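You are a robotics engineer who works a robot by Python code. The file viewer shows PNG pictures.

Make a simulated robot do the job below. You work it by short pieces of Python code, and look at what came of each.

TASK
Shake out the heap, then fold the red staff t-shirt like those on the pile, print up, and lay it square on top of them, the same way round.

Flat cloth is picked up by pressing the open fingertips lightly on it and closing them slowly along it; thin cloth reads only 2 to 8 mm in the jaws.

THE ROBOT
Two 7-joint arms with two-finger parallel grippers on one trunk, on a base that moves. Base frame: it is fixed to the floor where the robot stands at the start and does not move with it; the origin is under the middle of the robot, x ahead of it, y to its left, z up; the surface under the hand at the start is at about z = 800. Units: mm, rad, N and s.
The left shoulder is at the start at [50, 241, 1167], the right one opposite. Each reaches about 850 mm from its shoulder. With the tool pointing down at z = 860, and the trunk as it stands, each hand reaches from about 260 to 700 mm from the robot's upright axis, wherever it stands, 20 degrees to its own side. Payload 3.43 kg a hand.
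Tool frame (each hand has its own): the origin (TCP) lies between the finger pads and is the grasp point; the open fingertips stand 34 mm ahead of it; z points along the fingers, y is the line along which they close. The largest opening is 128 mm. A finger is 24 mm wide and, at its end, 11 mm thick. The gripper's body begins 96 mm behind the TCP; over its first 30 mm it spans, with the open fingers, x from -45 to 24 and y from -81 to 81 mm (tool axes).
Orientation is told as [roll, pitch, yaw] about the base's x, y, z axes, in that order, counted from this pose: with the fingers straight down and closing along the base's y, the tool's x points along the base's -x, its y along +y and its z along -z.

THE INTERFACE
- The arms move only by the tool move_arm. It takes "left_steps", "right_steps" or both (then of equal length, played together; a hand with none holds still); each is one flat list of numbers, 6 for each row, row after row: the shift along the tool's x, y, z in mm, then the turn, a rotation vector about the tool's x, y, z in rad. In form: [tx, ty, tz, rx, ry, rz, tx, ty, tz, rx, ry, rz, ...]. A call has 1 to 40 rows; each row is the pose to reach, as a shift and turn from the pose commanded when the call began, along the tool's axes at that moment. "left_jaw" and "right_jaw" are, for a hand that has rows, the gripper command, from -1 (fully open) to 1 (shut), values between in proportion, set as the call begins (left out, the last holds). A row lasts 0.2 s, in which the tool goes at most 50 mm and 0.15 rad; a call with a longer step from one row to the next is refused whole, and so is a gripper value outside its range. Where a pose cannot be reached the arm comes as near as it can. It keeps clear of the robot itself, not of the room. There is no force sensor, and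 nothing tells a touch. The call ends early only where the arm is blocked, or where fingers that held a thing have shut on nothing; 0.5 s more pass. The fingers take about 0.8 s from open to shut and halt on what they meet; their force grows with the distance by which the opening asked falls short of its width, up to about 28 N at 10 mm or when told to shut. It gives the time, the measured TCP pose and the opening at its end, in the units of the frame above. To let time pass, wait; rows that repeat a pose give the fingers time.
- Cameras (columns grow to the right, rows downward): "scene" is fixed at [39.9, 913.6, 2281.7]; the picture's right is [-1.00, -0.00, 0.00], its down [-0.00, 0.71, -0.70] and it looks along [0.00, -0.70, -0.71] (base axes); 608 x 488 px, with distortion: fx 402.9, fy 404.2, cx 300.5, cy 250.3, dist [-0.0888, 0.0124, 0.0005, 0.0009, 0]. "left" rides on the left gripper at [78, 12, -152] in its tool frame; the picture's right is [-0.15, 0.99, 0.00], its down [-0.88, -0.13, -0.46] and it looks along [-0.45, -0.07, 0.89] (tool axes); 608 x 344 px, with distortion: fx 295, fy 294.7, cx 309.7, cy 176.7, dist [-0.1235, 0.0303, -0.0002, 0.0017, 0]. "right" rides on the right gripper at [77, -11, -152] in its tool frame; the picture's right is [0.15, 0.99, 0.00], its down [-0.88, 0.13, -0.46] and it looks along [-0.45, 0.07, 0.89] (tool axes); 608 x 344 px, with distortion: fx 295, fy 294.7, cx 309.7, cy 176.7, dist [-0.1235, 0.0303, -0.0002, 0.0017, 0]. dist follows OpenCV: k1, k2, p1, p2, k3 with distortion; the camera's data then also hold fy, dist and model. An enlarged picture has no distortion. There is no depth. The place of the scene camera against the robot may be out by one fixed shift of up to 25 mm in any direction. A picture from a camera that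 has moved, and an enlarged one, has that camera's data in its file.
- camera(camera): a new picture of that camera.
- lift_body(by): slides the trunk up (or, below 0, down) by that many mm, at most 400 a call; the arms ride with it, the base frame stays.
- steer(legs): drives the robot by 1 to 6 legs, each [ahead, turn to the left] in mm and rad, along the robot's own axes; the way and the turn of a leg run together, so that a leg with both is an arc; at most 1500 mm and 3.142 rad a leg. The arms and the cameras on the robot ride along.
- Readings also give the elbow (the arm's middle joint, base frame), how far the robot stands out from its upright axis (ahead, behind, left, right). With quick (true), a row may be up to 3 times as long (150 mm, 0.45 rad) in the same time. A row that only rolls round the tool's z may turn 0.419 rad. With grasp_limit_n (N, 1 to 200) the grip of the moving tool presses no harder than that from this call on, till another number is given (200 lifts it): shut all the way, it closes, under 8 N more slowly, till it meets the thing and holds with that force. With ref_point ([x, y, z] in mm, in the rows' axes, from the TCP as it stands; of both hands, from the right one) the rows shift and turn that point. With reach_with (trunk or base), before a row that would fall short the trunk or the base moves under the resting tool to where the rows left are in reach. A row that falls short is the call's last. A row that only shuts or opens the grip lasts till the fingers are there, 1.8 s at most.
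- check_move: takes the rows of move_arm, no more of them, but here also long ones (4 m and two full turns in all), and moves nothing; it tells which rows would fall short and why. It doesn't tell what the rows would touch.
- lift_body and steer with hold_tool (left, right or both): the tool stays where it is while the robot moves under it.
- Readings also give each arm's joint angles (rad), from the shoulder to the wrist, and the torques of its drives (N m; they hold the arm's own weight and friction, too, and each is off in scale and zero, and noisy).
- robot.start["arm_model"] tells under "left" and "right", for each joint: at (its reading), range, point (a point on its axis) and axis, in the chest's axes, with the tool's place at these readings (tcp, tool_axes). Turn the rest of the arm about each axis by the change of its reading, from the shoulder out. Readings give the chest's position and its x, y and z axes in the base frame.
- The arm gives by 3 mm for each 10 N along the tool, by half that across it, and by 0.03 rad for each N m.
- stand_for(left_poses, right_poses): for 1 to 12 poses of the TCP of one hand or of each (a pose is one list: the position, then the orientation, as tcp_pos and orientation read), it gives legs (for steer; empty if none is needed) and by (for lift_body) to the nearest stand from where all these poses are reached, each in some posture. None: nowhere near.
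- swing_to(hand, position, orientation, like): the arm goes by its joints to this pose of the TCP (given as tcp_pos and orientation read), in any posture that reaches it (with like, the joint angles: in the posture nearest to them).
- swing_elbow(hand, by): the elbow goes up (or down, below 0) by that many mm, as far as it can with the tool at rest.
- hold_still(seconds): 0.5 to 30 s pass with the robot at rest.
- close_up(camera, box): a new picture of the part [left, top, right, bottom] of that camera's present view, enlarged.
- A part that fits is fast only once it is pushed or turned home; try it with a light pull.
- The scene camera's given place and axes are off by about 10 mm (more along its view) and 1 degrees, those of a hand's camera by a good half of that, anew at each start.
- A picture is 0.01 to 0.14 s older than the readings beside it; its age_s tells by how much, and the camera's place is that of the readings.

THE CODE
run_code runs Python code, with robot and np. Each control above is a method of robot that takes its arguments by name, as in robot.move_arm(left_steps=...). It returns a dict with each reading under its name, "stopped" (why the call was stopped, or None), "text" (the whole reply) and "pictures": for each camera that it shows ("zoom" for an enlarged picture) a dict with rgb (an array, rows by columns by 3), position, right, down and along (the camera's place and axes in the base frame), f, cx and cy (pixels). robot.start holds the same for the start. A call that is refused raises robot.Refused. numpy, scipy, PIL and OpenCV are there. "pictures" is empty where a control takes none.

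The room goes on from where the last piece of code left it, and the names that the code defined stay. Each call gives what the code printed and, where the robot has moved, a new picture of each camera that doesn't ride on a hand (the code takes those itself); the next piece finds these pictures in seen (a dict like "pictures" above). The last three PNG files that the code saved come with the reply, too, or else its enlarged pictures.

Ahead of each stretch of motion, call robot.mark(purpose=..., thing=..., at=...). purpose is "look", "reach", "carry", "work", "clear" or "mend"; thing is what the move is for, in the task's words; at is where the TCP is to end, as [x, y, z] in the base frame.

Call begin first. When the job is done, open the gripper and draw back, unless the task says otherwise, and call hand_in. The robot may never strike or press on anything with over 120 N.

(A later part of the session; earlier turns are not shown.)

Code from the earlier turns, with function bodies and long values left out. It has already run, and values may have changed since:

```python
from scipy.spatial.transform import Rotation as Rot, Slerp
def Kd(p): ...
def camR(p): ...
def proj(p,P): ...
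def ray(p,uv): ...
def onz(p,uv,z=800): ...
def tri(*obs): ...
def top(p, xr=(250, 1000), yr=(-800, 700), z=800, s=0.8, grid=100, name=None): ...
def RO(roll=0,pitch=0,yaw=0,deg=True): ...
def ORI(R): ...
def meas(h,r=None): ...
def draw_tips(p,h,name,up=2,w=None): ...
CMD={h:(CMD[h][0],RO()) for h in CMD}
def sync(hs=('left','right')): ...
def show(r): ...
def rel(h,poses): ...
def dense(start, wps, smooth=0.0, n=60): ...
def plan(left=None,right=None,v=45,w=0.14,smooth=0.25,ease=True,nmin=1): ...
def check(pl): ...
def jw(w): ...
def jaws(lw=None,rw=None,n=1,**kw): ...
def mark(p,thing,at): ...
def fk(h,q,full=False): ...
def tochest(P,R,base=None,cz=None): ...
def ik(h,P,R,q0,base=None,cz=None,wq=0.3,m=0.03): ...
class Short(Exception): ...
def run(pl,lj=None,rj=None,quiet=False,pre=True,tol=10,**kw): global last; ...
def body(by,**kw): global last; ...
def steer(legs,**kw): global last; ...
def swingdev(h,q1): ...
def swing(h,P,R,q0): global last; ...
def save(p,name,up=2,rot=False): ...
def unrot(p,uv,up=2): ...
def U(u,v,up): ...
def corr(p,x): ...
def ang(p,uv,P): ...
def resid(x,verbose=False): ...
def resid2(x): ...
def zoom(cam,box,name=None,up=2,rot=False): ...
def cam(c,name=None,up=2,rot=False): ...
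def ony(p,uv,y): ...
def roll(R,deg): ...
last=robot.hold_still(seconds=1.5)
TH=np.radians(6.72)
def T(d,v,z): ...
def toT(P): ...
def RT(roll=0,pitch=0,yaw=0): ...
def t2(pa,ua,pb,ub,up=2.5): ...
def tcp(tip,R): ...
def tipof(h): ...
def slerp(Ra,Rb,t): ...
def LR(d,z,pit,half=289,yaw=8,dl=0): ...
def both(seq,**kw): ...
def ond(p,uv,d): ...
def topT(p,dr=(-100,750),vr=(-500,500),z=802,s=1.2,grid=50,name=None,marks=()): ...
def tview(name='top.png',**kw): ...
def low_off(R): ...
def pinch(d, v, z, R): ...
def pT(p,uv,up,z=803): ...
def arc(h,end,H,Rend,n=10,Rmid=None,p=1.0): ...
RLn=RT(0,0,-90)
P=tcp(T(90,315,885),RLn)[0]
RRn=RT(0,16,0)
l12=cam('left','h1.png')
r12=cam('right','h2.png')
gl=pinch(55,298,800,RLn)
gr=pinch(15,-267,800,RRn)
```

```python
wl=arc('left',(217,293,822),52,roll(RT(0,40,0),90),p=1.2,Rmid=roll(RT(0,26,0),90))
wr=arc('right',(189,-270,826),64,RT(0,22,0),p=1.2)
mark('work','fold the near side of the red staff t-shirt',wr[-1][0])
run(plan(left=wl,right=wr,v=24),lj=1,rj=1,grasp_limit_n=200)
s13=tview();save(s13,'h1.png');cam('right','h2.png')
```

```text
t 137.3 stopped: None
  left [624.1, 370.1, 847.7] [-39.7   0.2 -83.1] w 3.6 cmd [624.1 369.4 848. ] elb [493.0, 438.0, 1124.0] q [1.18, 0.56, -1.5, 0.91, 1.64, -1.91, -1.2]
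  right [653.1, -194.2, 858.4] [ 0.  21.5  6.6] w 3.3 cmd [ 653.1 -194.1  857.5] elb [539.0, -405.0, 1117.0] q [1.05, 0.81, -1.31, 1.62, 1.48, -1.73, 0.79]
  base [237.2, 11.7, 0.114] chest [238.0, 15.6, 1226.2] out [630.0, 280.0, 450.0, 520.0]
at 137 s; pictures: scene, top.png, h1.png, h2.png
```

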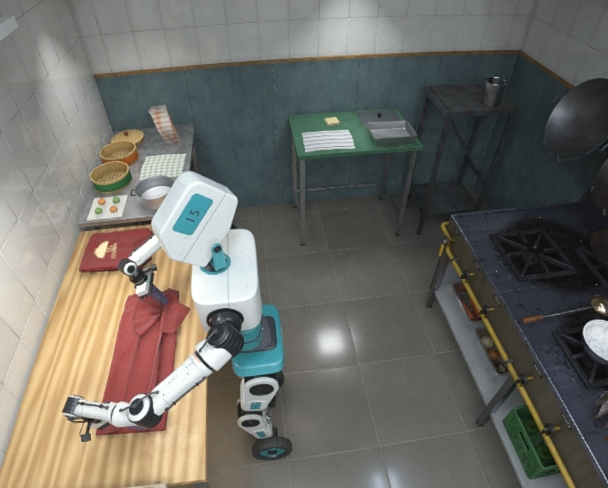

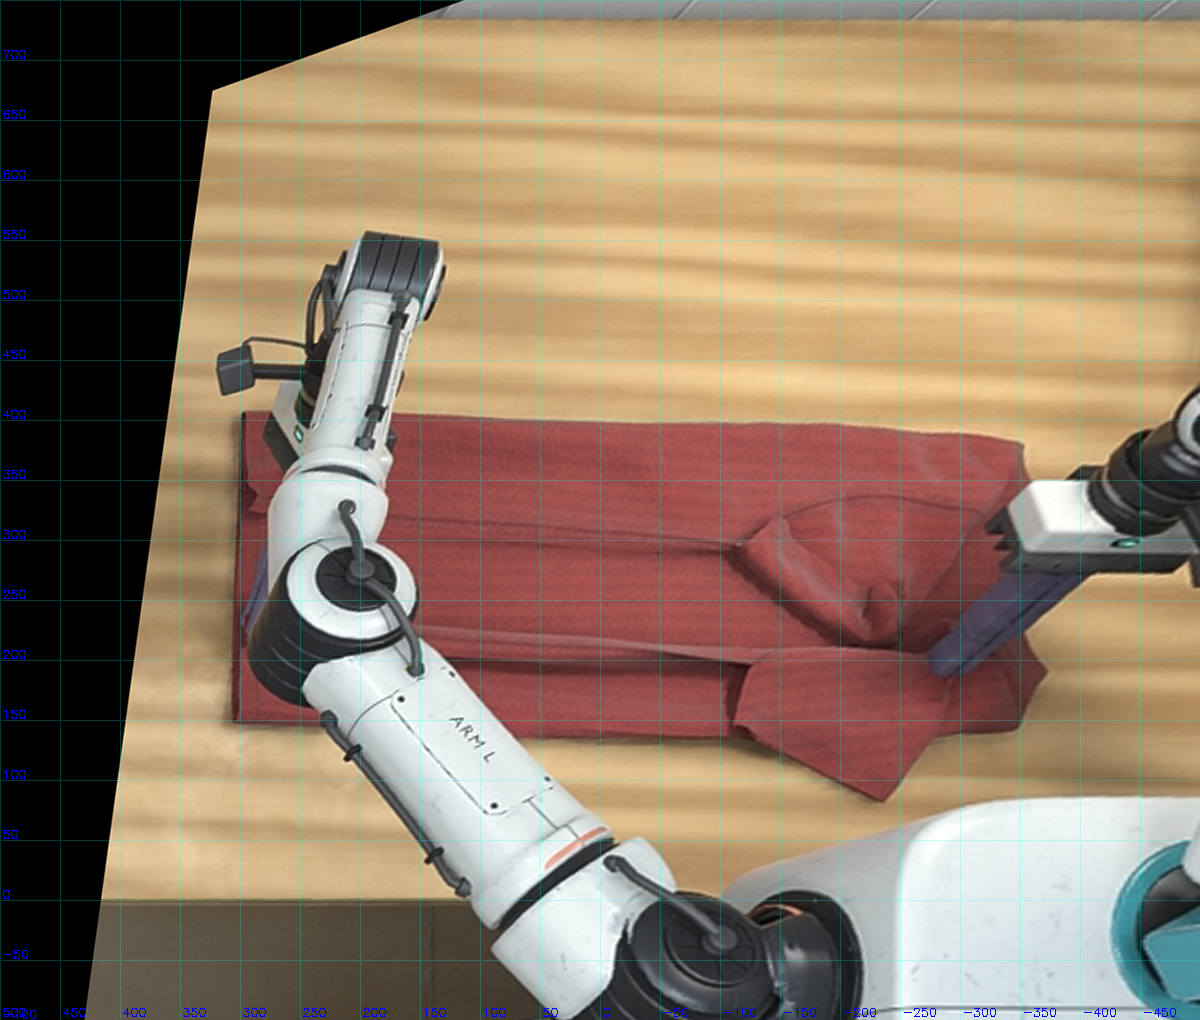

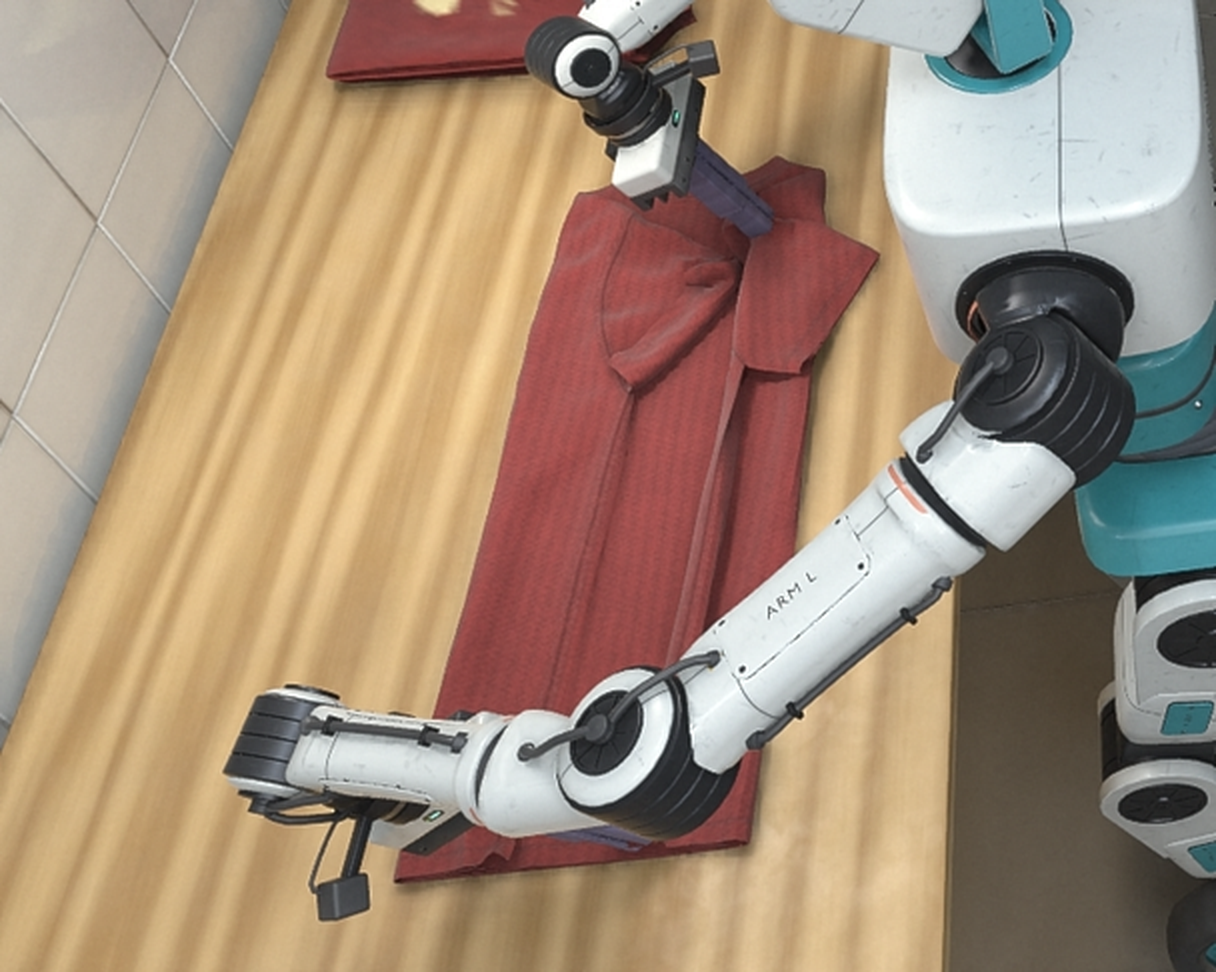

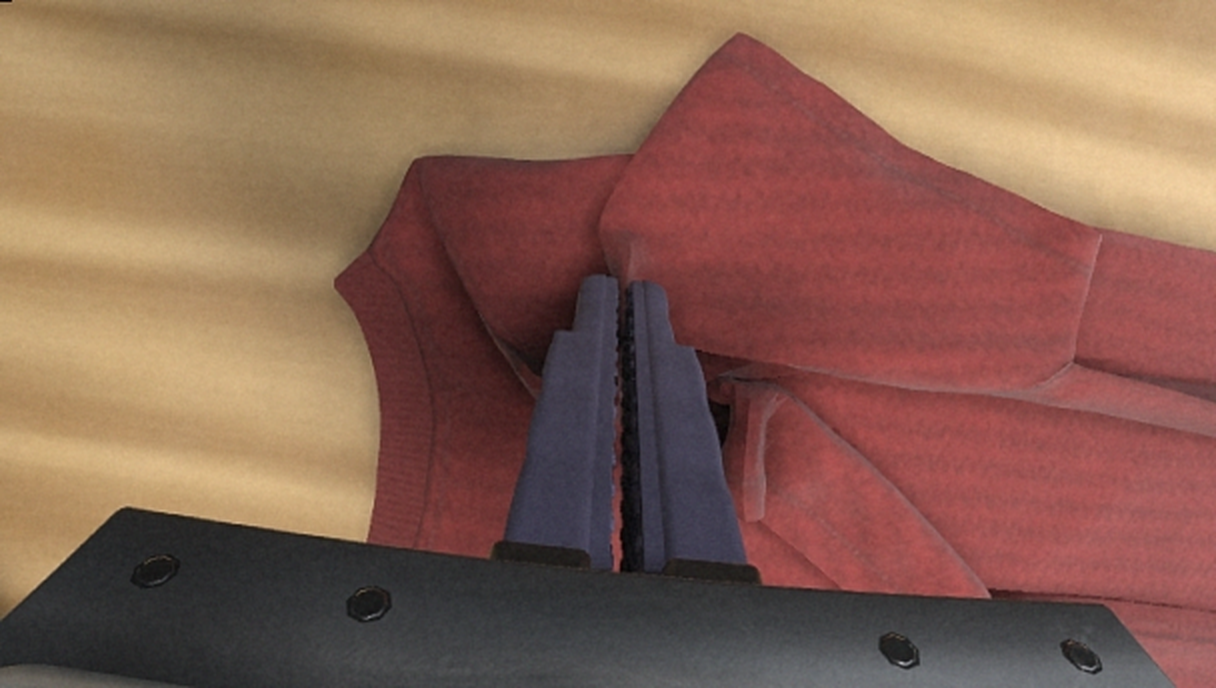

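```python
Rr=RT(0,22,0)
wr=[tcp(T(*p),Rr) for p in[(140,-268,878),(92,-262,888),(78,-262,880),(118,-267,852),(146,-272,826)]]
mark('mend','fold the near side of the red staff t-shirt',wr[-1][0])
run(plan(right=wr,v=24,smooth=0.2))
s13=tview();r14=cam('right','h2.png')
```

```text
t 140.1 stopped: None
  left [623.8, 369.5, 847.9] [-39.7   0.2 -83. ] w 3.6 cmd [624.1 369.4 848. ] elb [493.0, 439.0, 1124.0] q [1.18, 0.56, -1.5, 0.92, 1.64, -1.91, -1.19]
  right [610.8, -201.4, 858.2] [ 0.1 22.1  6.6] w 3.3 cmd [ 610.7 -201.1  857.5] elb [519.0, -428.0, 1120.0] q [1.01, 0.91, -1.32, 1.79, 1.49, -1.7, 0.87]
  base [237.2, 11.7, 0.114] chest [238.0, 15.4, 1225.7] out [630.0, 280.0, 450.0, 540.0]
at 140 s; pictures: scene, top.png, h2.png
```

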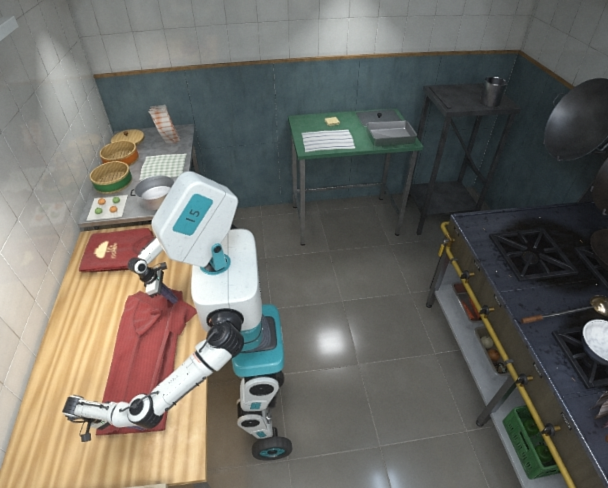

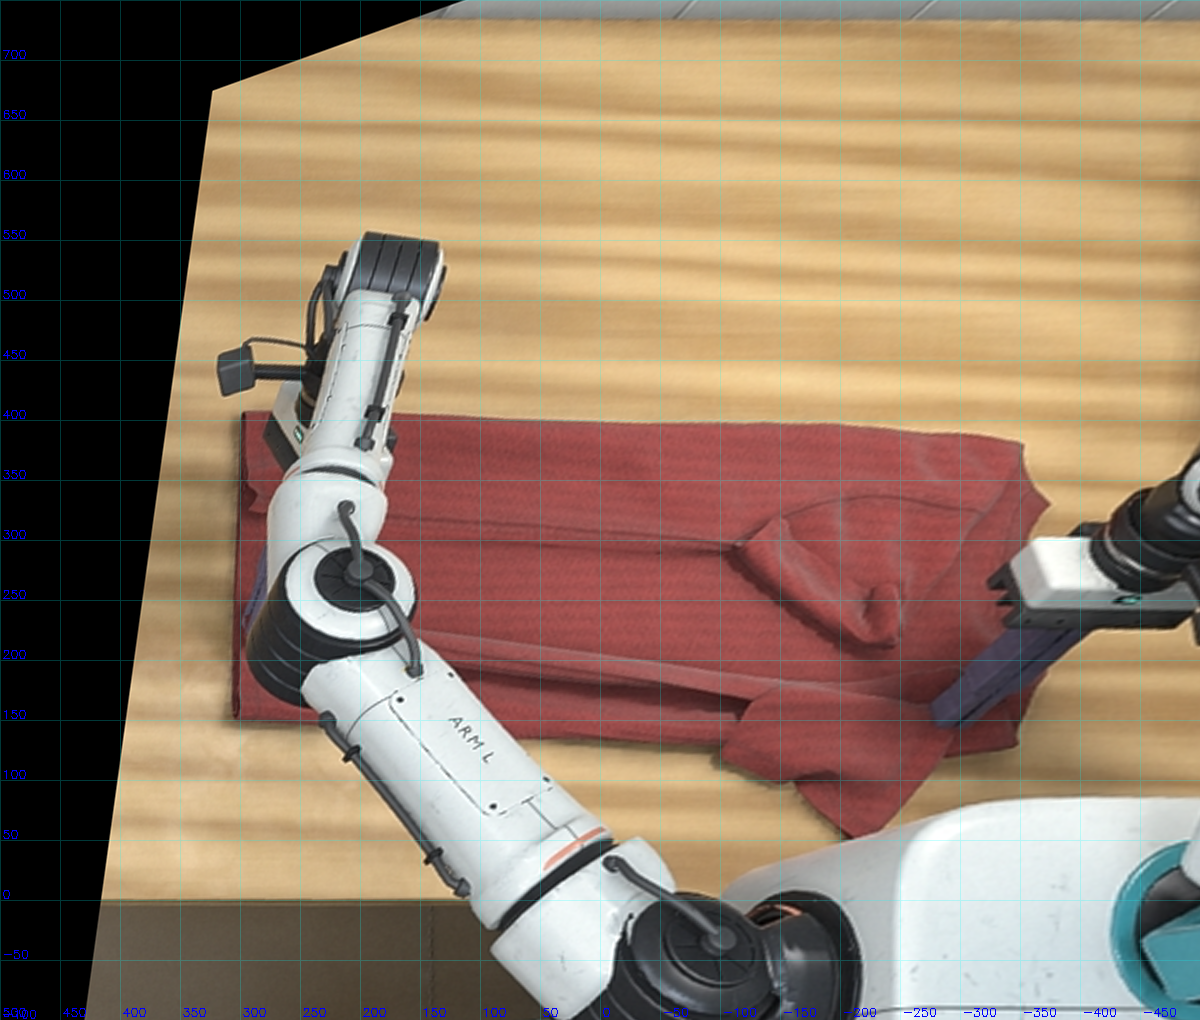

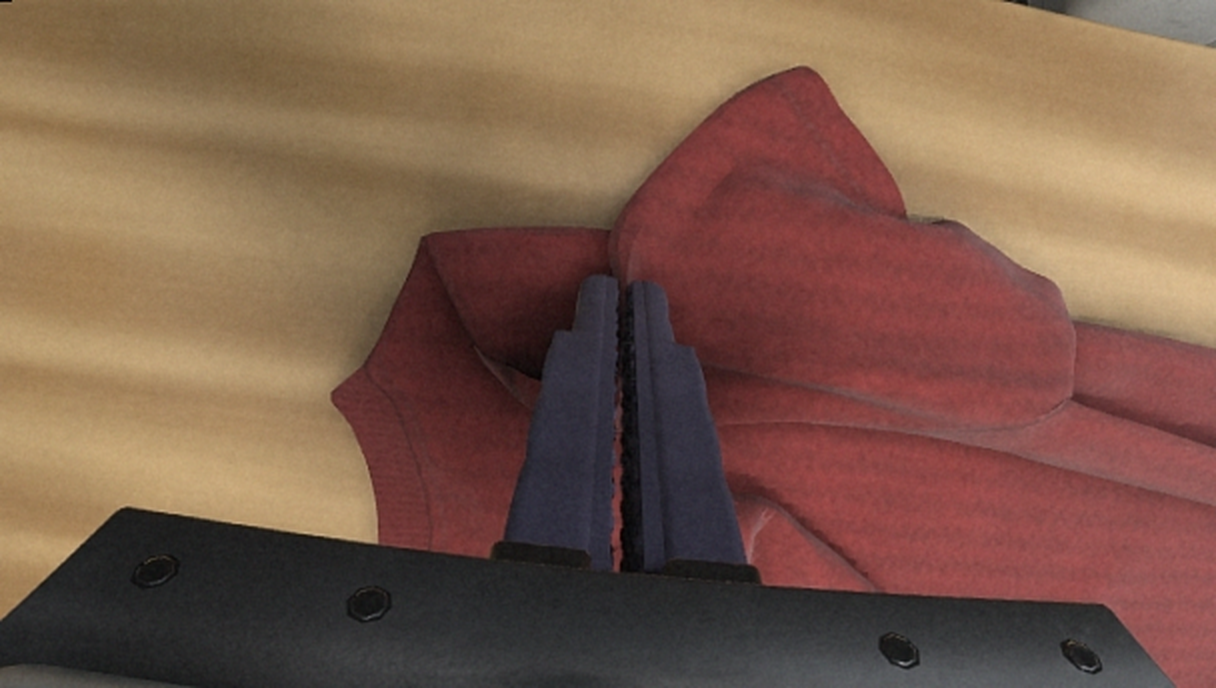

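```python
print([pT(r14,uv,2) for uv in[(808,67),(720,110),(620,215),(905,215),(945,222),(1062,295),(1072,402)]])
RRs=RT(0,0,90)
mark('reach','near sleeve of the red staff t-shirt',tcp(T(62,-215,800),RRs)[0])
jaws(rw=26,quiet=True)
run(plan(right=[tcp(T(150,-272,865),RT(0,18,10)),tcp(T(80,-225,860),RRs)],w=0.15),rj=jw(44))
r15=cam('right','h2.png');s13=tview()
```

```text
[array([  46.2, -211.8]), array([  67.6, -242.8]), array([ 110.8, -274.5]), array([  95.4, -166.3]), array([  95.5, -149.3]), array([116.3, -92.3]), array([159.4, -78.5])]
t 143.9 stopped: None
  left [623.8, 369.5, 847.9] [-39.7   0.2 -83.1] w 3.6 cmd [624.1 369.4 848. ] elb [493.0, 438.0, 1124.0] q [1.18, 0.56, -1.5, 0.92, 1.64, -1.91, -1.2]
  right [527.0, -163.7, 895.1] [-0.2  0.3 96.9] w 44.4 cmd [ 527.  -163.6  894. ] elb [490.0, -461.0, 1141.0] q [1.02, 1.06, -1.43, 2.48, 1.13, -1.57, -0.18]
  base [237.2, 11.7, 0.114] chest [238.0, 15.4, 1226.5] out [630.0, 280.0, 450.0, 560.0]
at 144 s; pictures: scene, h2.png, top.png
```

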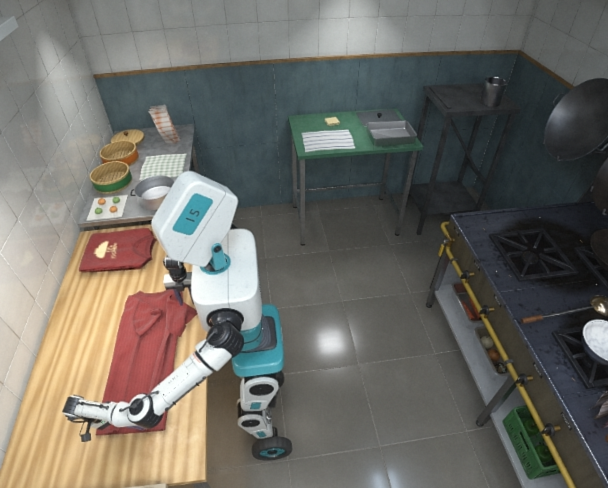

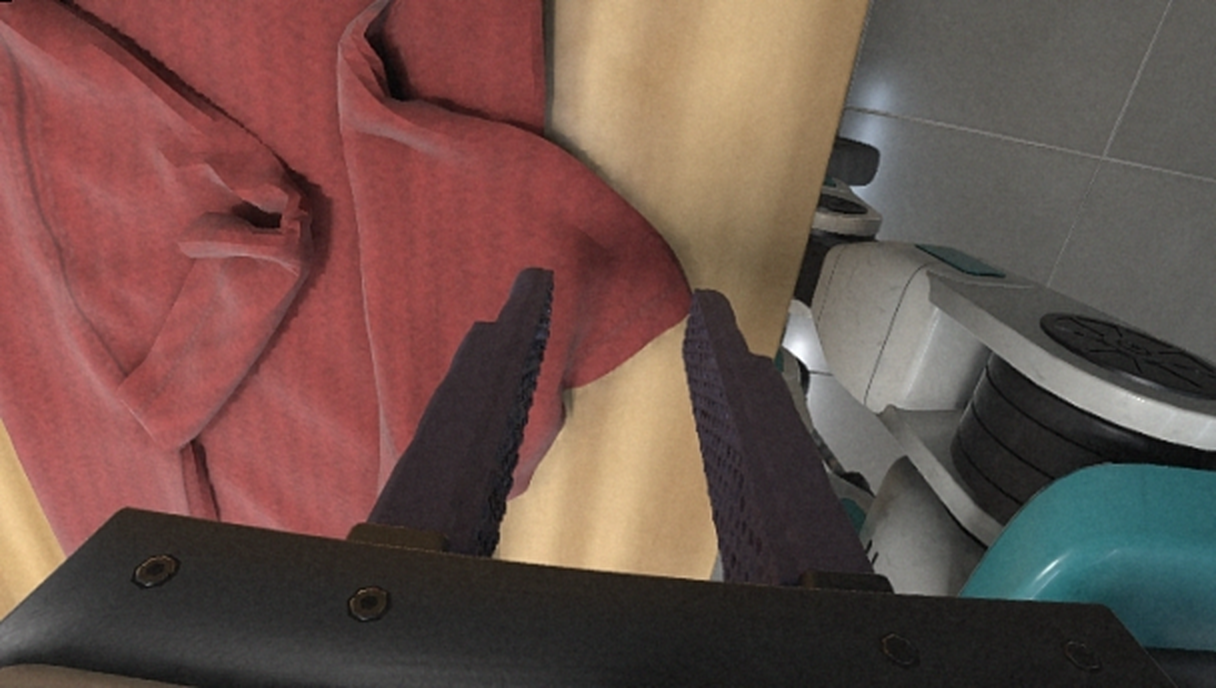

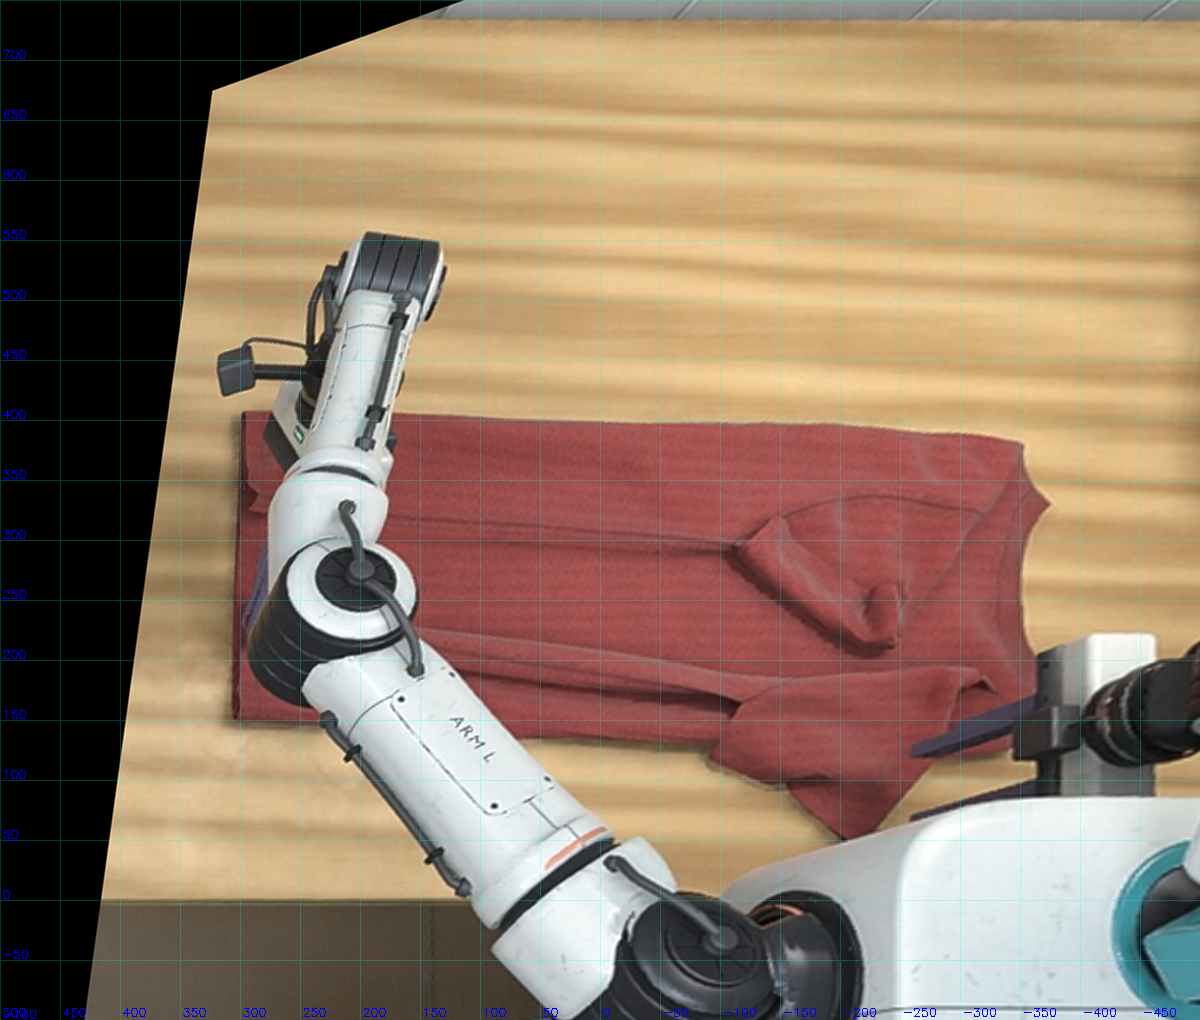

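```python
print([pT(r15,uv,2) for uv in[(692,300),(640,215),(572,388),(345,100),(380,450)]])
gr=pinch(65,-207,800,RRs)
run(plan(right=[(gr[0]+[0,0,14],RRs),gr],v=25,smooth=0),quiet=True)
jaws(rw=0,grasp_limit_n=7)
zoom('right',[170,70,430,250],'h2.png',1.6)
if last['right_grip_width']>1.5:
    wr=arc('right',(286,-212,834),88,roll(RT(0,38,0),-90),p=1.1,Rmid=roll(RT(0,24,0),-90))
    mark('work','fold the near sleeve of the red staff t-shirt',wr[-1][0])
    run(plan(right=wr,v=26),rj=1,grasp_limit_n=200)
s14=tview();save(s14,'h1.png')
```

```text
[array([  48., -210.]), array([  75.7, -243.4]), array([  94.8, -159. ]), array([ 195.4, -274.1]), array([ 188.4, -108.3])]
t 148.6 stopped: None
  left [623.7, 369.7, 847.8] [-39.7   0.2 -83.1] w 3.6 cmd [624.1 369.4 848. ] elb [493.0, 439.0, 1124.0] q [1.18, 0.56, -1.5, 0.92, 1.64, -1.91, -1.2]
  right [510.5, -147.1, 836.1] [-0.6 -0.2 96.6] w 3.3 cmd [ 510.  -147.5  834. ] elb [489.0, -446.0, 1107.0] q [0.88, 0.98, -1.53, 2.41, 0.9, -1.49, -0.13]
  base [237.2, 11.7, 0.114] chest [237.9, 15.6, 1226.6] out [630.0, 280.0, 450.0, 550.0]
Traceback (most recent call last):
  File "code69", line 10, in <module>
    run(plan(right=wr,v=26),rj=1,grasp_limit_n=200)
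    ~~~^^^^^^^^^^^^^^^^^^^^^^^^^^^^^^^^^^^^^^^^^^^^
  File "code13", line 10, in run
    if 'every row is in reach' not in c['text']: raise Short('precheck: '+c['text'])
                                                 ^^^^^^^^^^^^^^^^^^^^^^^^^^^^^^^^^^^
Short: precheck: right hand would fall short: row 14 (row 14: the arm is stretched; short by 4.0 mm and 0.0 rad; the last pose is in reach with the trunk moved by -50.0 mm; with reach_with the robot looks for a place from which the rows are in reach)
at 149 s; pictures: scene, h2.png
```

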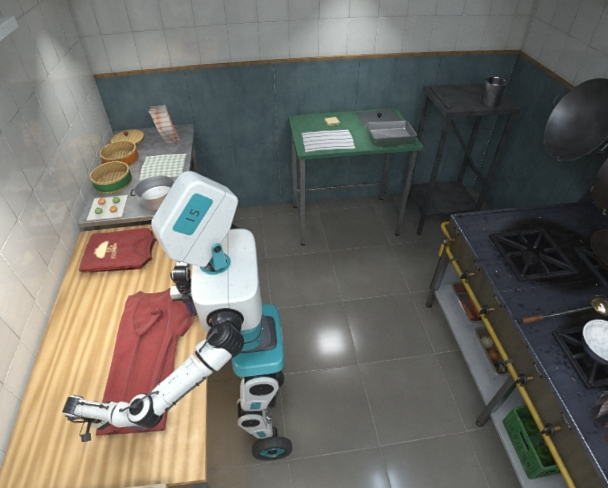

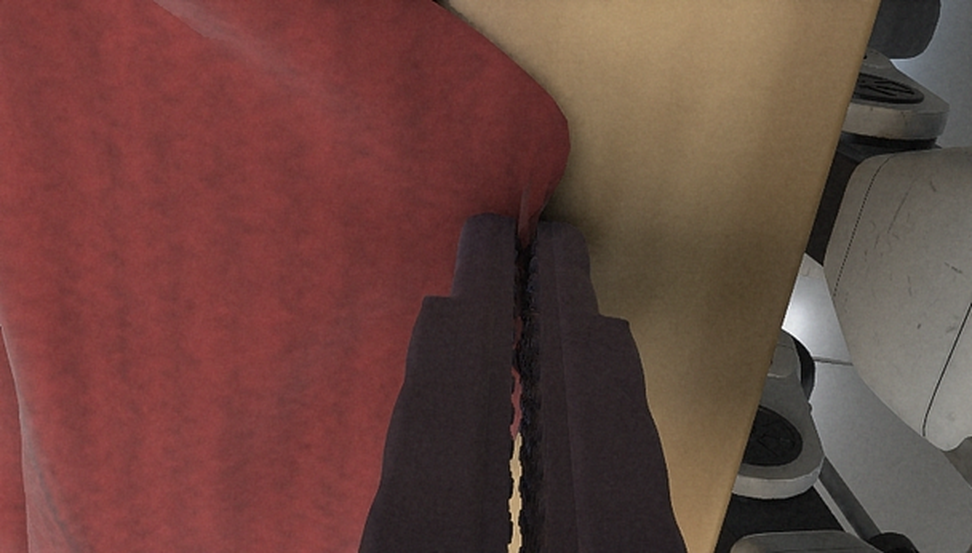

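```python
wr=arc('right',(284,-212,834),88,roll(RT(0,31,0),-90),p=1.1,Rmid=roll(RT(0,24,0),-90))
run(plan(right=wr,v=26),rj=1,grasp_limit_n=200)
s14=tview();save(s14,'h1.png')
```

```text
t 151.8 stopped: None
  left [624.2, 369.7, 847.8] [-40.2  -0.2 -83.1] w 3.6 cmd [624.1 369.4 848. ] elb [494.0, 437.0, 1123.0] q [1.18, 0.56, -1.5, 0.9, 1.64, -1.92, -1.21]
  right [745.3, -125.0, 864.0] [31.   0.2 96.7] w 3.0 cmd [ 745.4 -124.8  863.1] elb [612.0, -254.0, 1140.0] q [1.28, 0.3, -1.54, 0.75, 1.66, -1.82, -1.1]
  base [237.2, 11.7, 0.114] chest [238.1, 15.5, 1225.5] out [660.0, 280.0, 450.0, 370.0]
at 152 s; pictures: scene, top.png, h1.png
```

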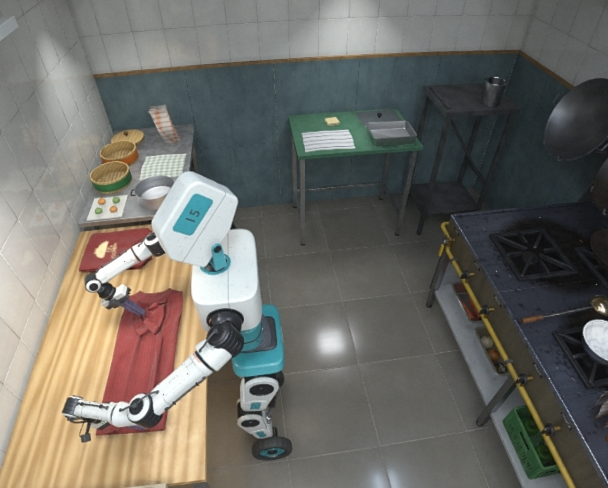

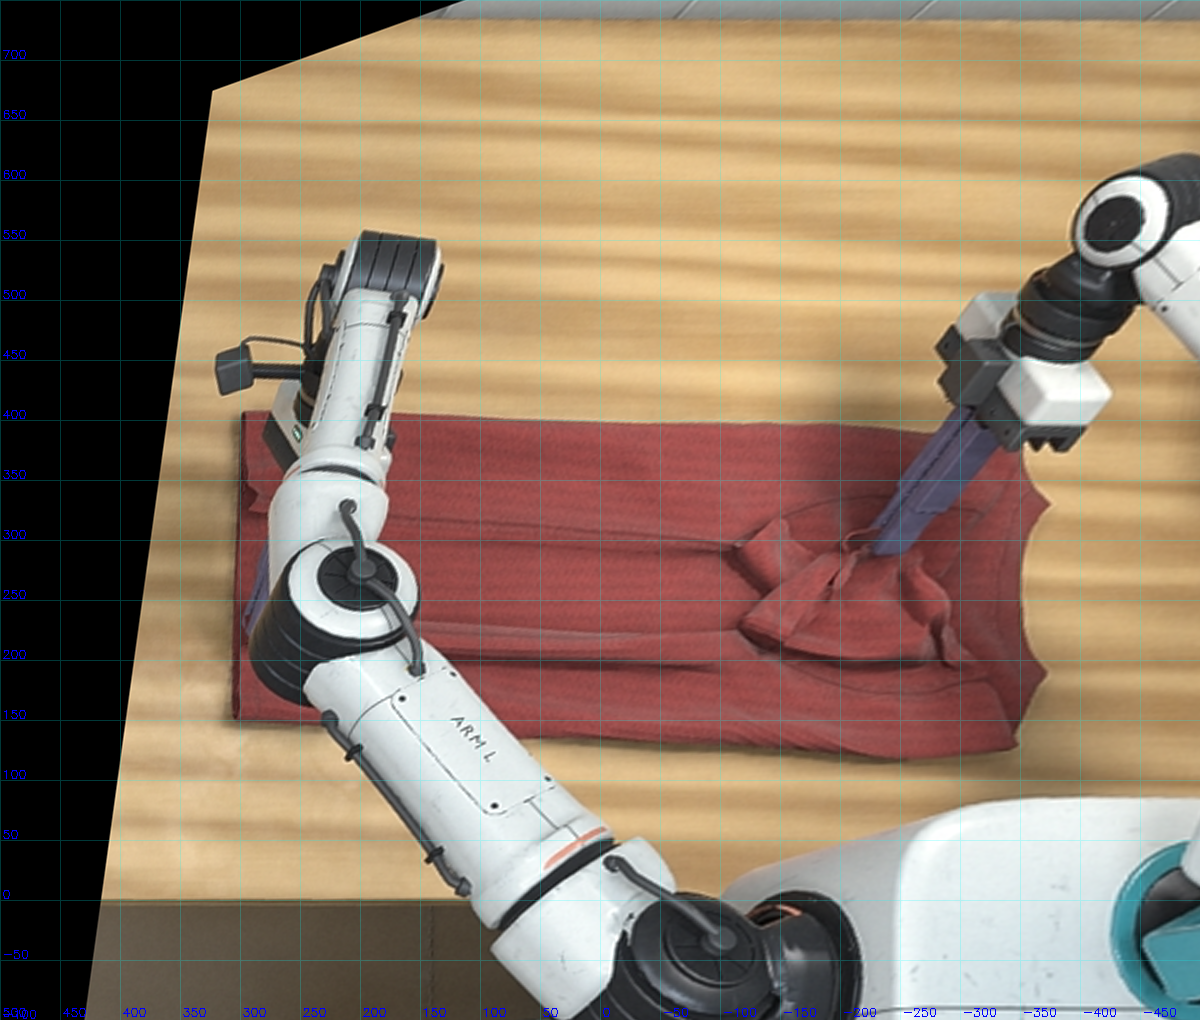

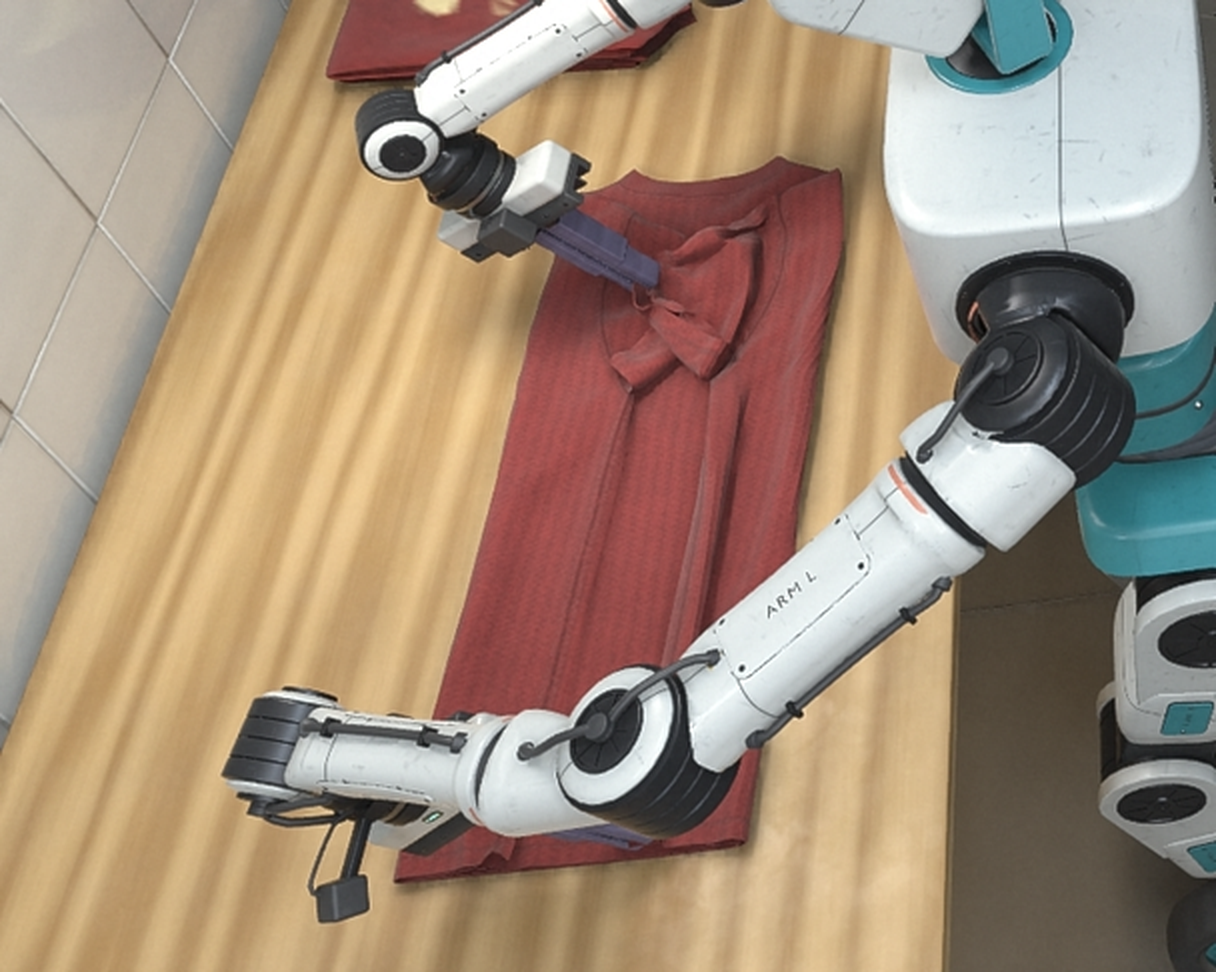

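```python
run(plan(right=[tcp(T(307,-210,830),roll(RT(0,24,0),-90))],v=18),quiet=True)
mark('clear','red staff t-shirt',T(300,-215,930))
jaws(lw=22,rw=22,quiet=True)
RL=CMD['left'][1];RR=CMD['right'][1]
run(plan(left=[tcp(T(238,294,842),RL),tcp(T(300,300,910),roll(RT(0,5,0),90))],right=[tcp(T(322,-210,852),roll(RT(0,16,0),-90)),tcp(T(310,-200,925),roll(RT(0,0,0),-90))],v=35))
s15=tview();save(s15,'h1.png');r16=cam('right','h2.png')
```

```text
t 156.0 stopped: None
  left [686.7, 383.6, 944.0] [ -4.9   0.1 -83.4] w 22.5 cmd [687.  383.9 943.9] elb [435.0, 513.0, 1180.0] q [1.33, 0.9, -1.36, 1.54, 1.47, -1.65, -0.95]
  right [753.0, -112.1, 960.5] [-0.1  0.1 96.6] w 22.2 cmd [ 752.5 -111.9  959. ] elb [589.0, -364.0, 1196.0] q [1.44, 0.67, -1.49, 1.62, 1.47, -1.58, -0.62]
  base [237.2, 11.7, 0.114] chest [238.2, 15.5, 1226.0] out [570.0, 280.0, 540.0, 480.0]
at 156 s; pictures: scene, top.png, h1.png, h2.png
```

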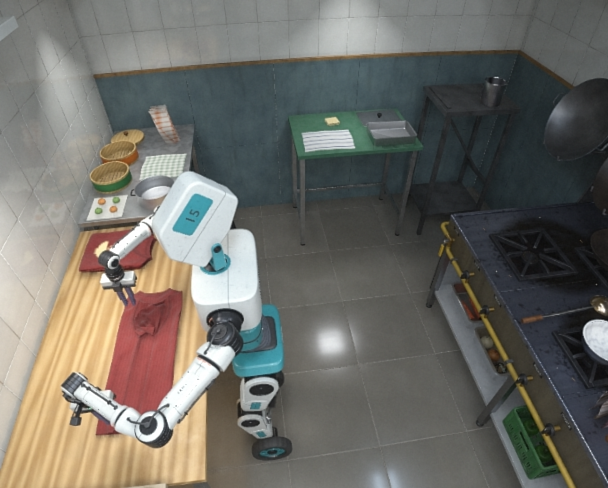

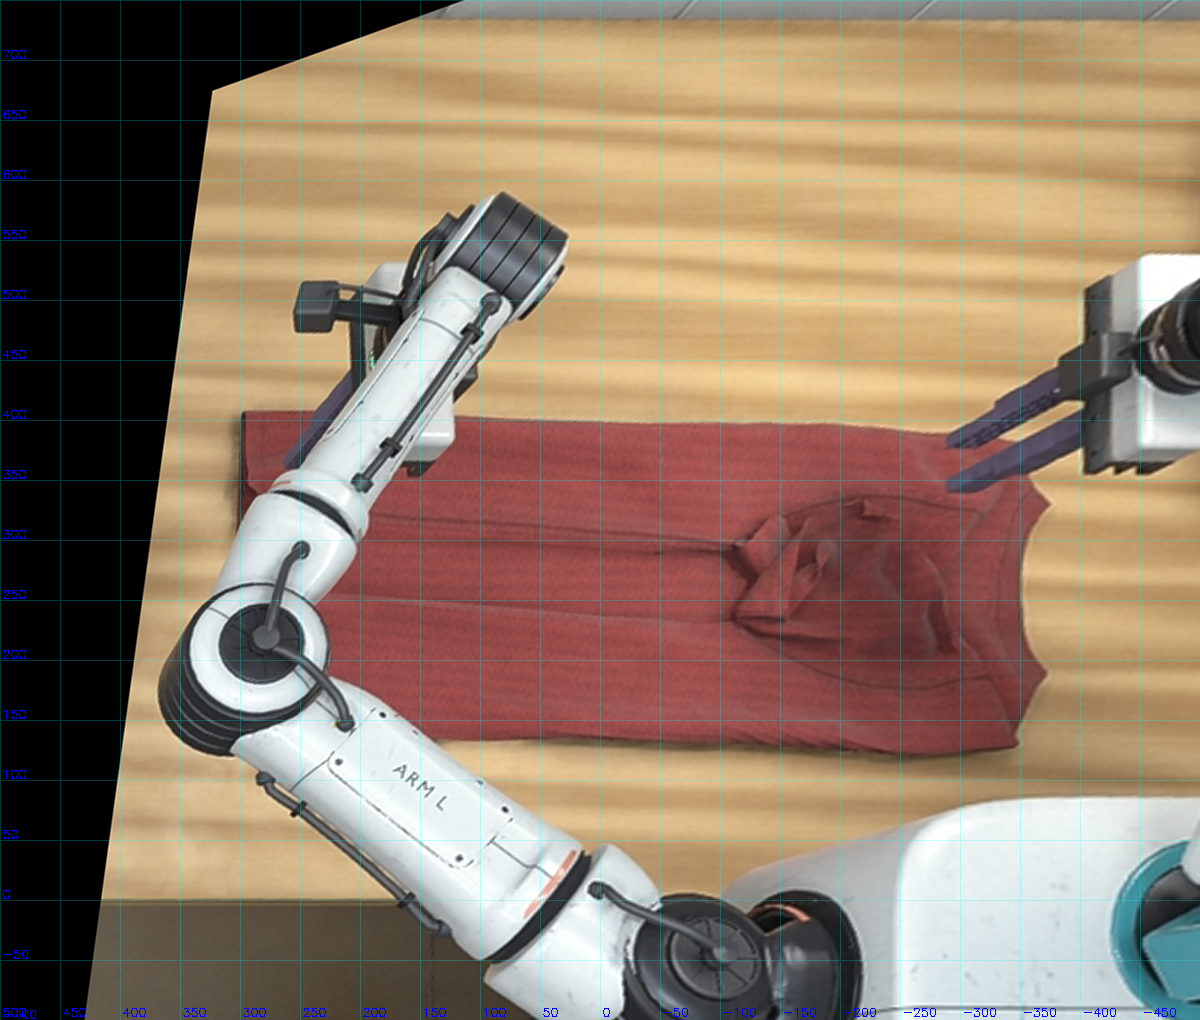

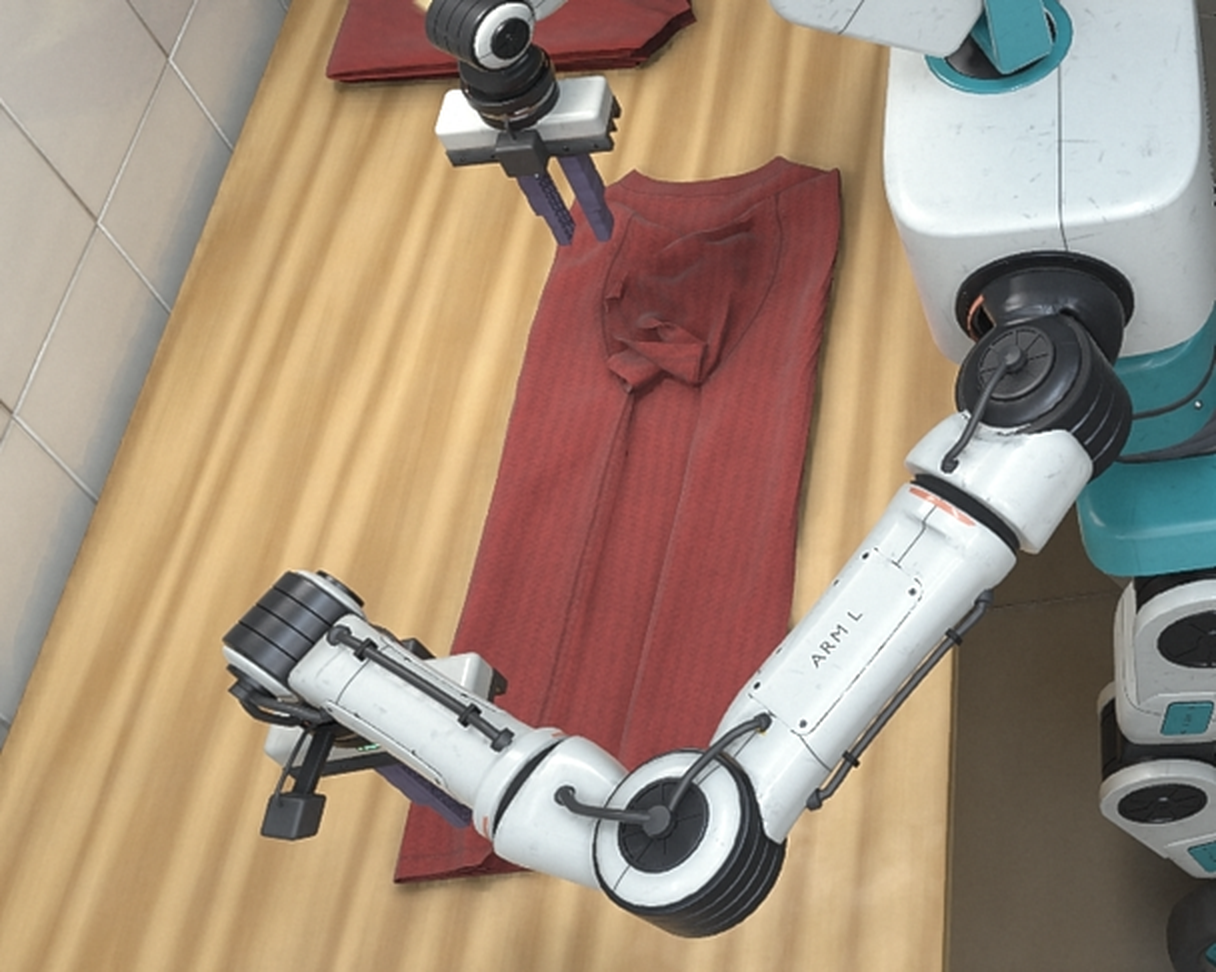

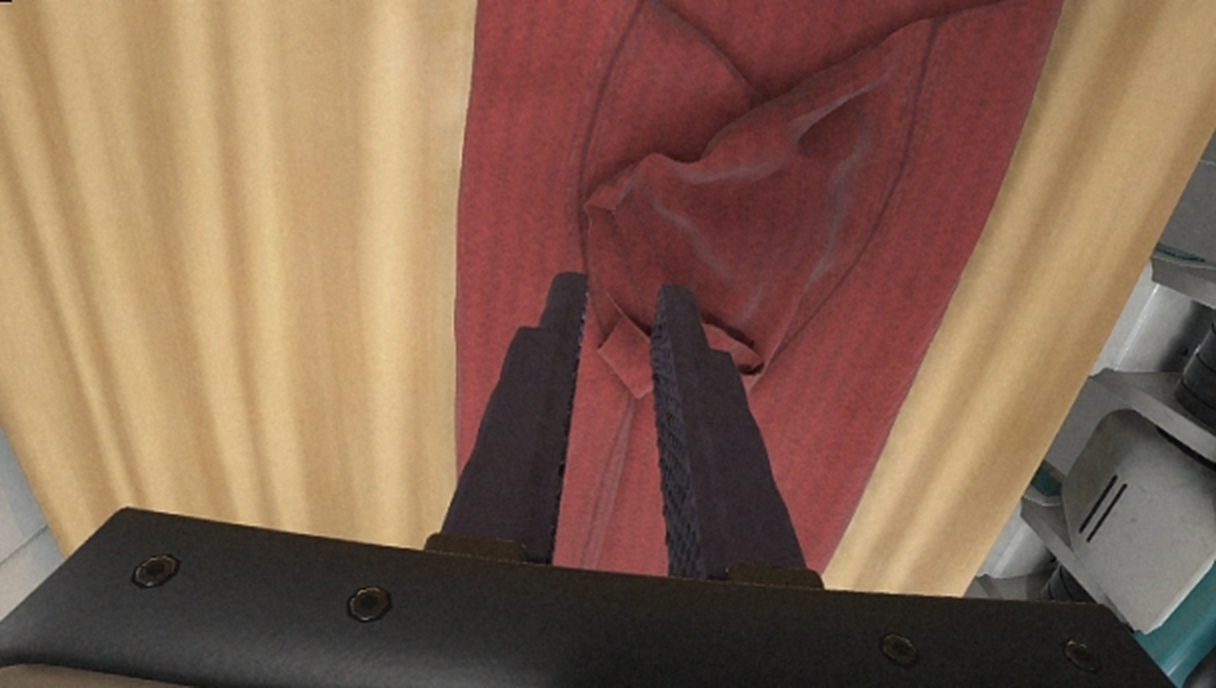

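```python
l16=cam('left','h1.png')
topT(l16,dr=(80,480),vr=(100,400),s=2.5,name='h2.png',z=805)
bx,by,bh=last['robot x, y, heading']
qL=last['left_joint angles'];qR=last['right_joint angles']
def armpts(h,q,base,cz):
    P,R,pts,_=fk(h,q,True);A=Rot.from_euler('z',base[2]).as_matrix();c=np.array([base[0],base[1],cz])
    return [toT(A@p+c) for p in(pts[1],pts[3],pts[5],P)]
for cz in(1226,1150):
  for hd,name,pl_,pr_ in[(12,'start',tcp(T(385,290,800),RT(0,0,0)),tcp(T(168,293,800),RT(0,0,0))),(18,'start',tcp(T(385,290,800),RT(0,-8,0)),tcp(T(168,293,800),RT(0,0,0))),
      (12,'apex',tcp(T(375,-15,1075),RT(0,-25,0)),tcp(T(158,-15,1075),RT(0,-10,0))),(-25,'apex',tcp(T(375,-15,1075),RT(0,-25,0)),tcp(T(158,-15,1075),RT(0,-10,0))),
      (-25,'end',tcp(T(365,-315,830),RT(0,-30,0)),tcp(T(148,-315,830),RT(20,-10,0))),(-20,'end',tcp(T(365,-315,830),RT(0,-35,0)),tcp(T(148,-315,830),RT(20,-10,0)))]:
    b=(bx,by,TH+np.radians(hd));out=[]
    for h,(P,R),q0 in(('left',pl_,[1.3,.7,-1.36,1.5,1.47,-1.6,0]),('right',pr_,[1.3,.5,-1.49,1.6,1.47,-1.58,0])):
        q,e=ik(h,P,R,q0,base=b,cz=cz);out.append((q.round(2).tolist(),round(e,1)))
    print(cz,hd,name,out)
```

```text
1226 12 start [([1.27, 0.17, -1.43, 0.56, 1.34, -1.36, 0.18], np.float64(0.0)), ([1.15, -0.37, -1.57, 0.94, 1.15, -1.33, 1.54], np.float64(37.2))]
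1226 18 start [([1.25, 0.14, -1.44, 0.7, 1.27, -1.24, 0.25], np.float64(0.0)), ([1.18, -0.37, -1.57, 0.84, 1.2, -1.38, 1.55], np.float64(14.9))]
1226 12 apex [([1.63, -0.11, -1.34, 1.24, 1.16, -1.61, 1.09], np.float64(0.0)), ([1.81, 0.44, -1.37, 2.16, 1.75, -1.76, 1.95], np.float64(0.0))]
1226 -25 apex [([1.48, 0.78, -1.15, 1.97, 1.19, -1.92, 1.47], np.float64(0.0)), ([1.74, -0.21, -1.33, 1.65, 1.57, -1.74, 1.43], np.float64(0.0))]
1226 -25 end [([1.23, -0.26, -1.58, 0.7, 0.76, -1.33, 1.54], np.float64(0.0)), ([1.06, 0.86, -1.39, 1.82, 1.44, -1.14, 0.42], np.float64(0.0))]
1226 -20 end [([1.18, -0.37, -1.57, 0.65, 0.61, -1.29, 1.55], np.float64(6.4)), ([1.05, 0.99, -1.41, 1.9, 1.44, -1.08, 0.46], np.float64(0.0))]
1150 12 start [([1.37, 0.26, -1.41, 0.75, 1.36, -1.51, 0.27], np.float64(0.0)), ([1.34, -0.37, -1.57, 1.01, 1.34, -1.41, 1.59], np.float64(32.6))]
1150 18 start [([1.35, 0.22, -1.41, 0.86, 1.29, -1.39, 0.32], np.float64(0.0)), ([1.36, -0.37, -1.57, 0.91, 1.37, -1.48, 1.6], np.float64(9.3))]
1150 12 apex [([1.79, -0.15, -1.28, 1.12, 1.27, -1.68, 1.01], np.float64(0.0)), ([2.05, 0.44, -1.37, 2.02, 1.97, -1.77, 1.85], np.float64(0.0))]
1150 -25 apex [([1.71, 0.74, -1.19, 1.86, 1.35, -1.98, 1.44], np.float64(0.0)), ([1.93, -0.22, -1.25, 1.52, 1.75, -1.78, 1.36], np.float64(0.0))]
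1150 -25 end [([1.34, -0.2, -1.49, 0.86, 0.8, -1.49, 1.54], np.float64(0.0)), ([1.19, 0.89, -1.33, 1.91, 1.55, -1.27, 0.49], np.float64(0.0))]
1150 -20 end [([1.34, -0.35, -1.56, 0.75, 0.74, -1.43, 1.54], np.float64(0.0)), ([1.19, 1.03, -1.34, 1.99, 1.56, -1.22, 0.52], np.float64(0.0))]
at 156 s; pictures: h1.png, h2.png
```

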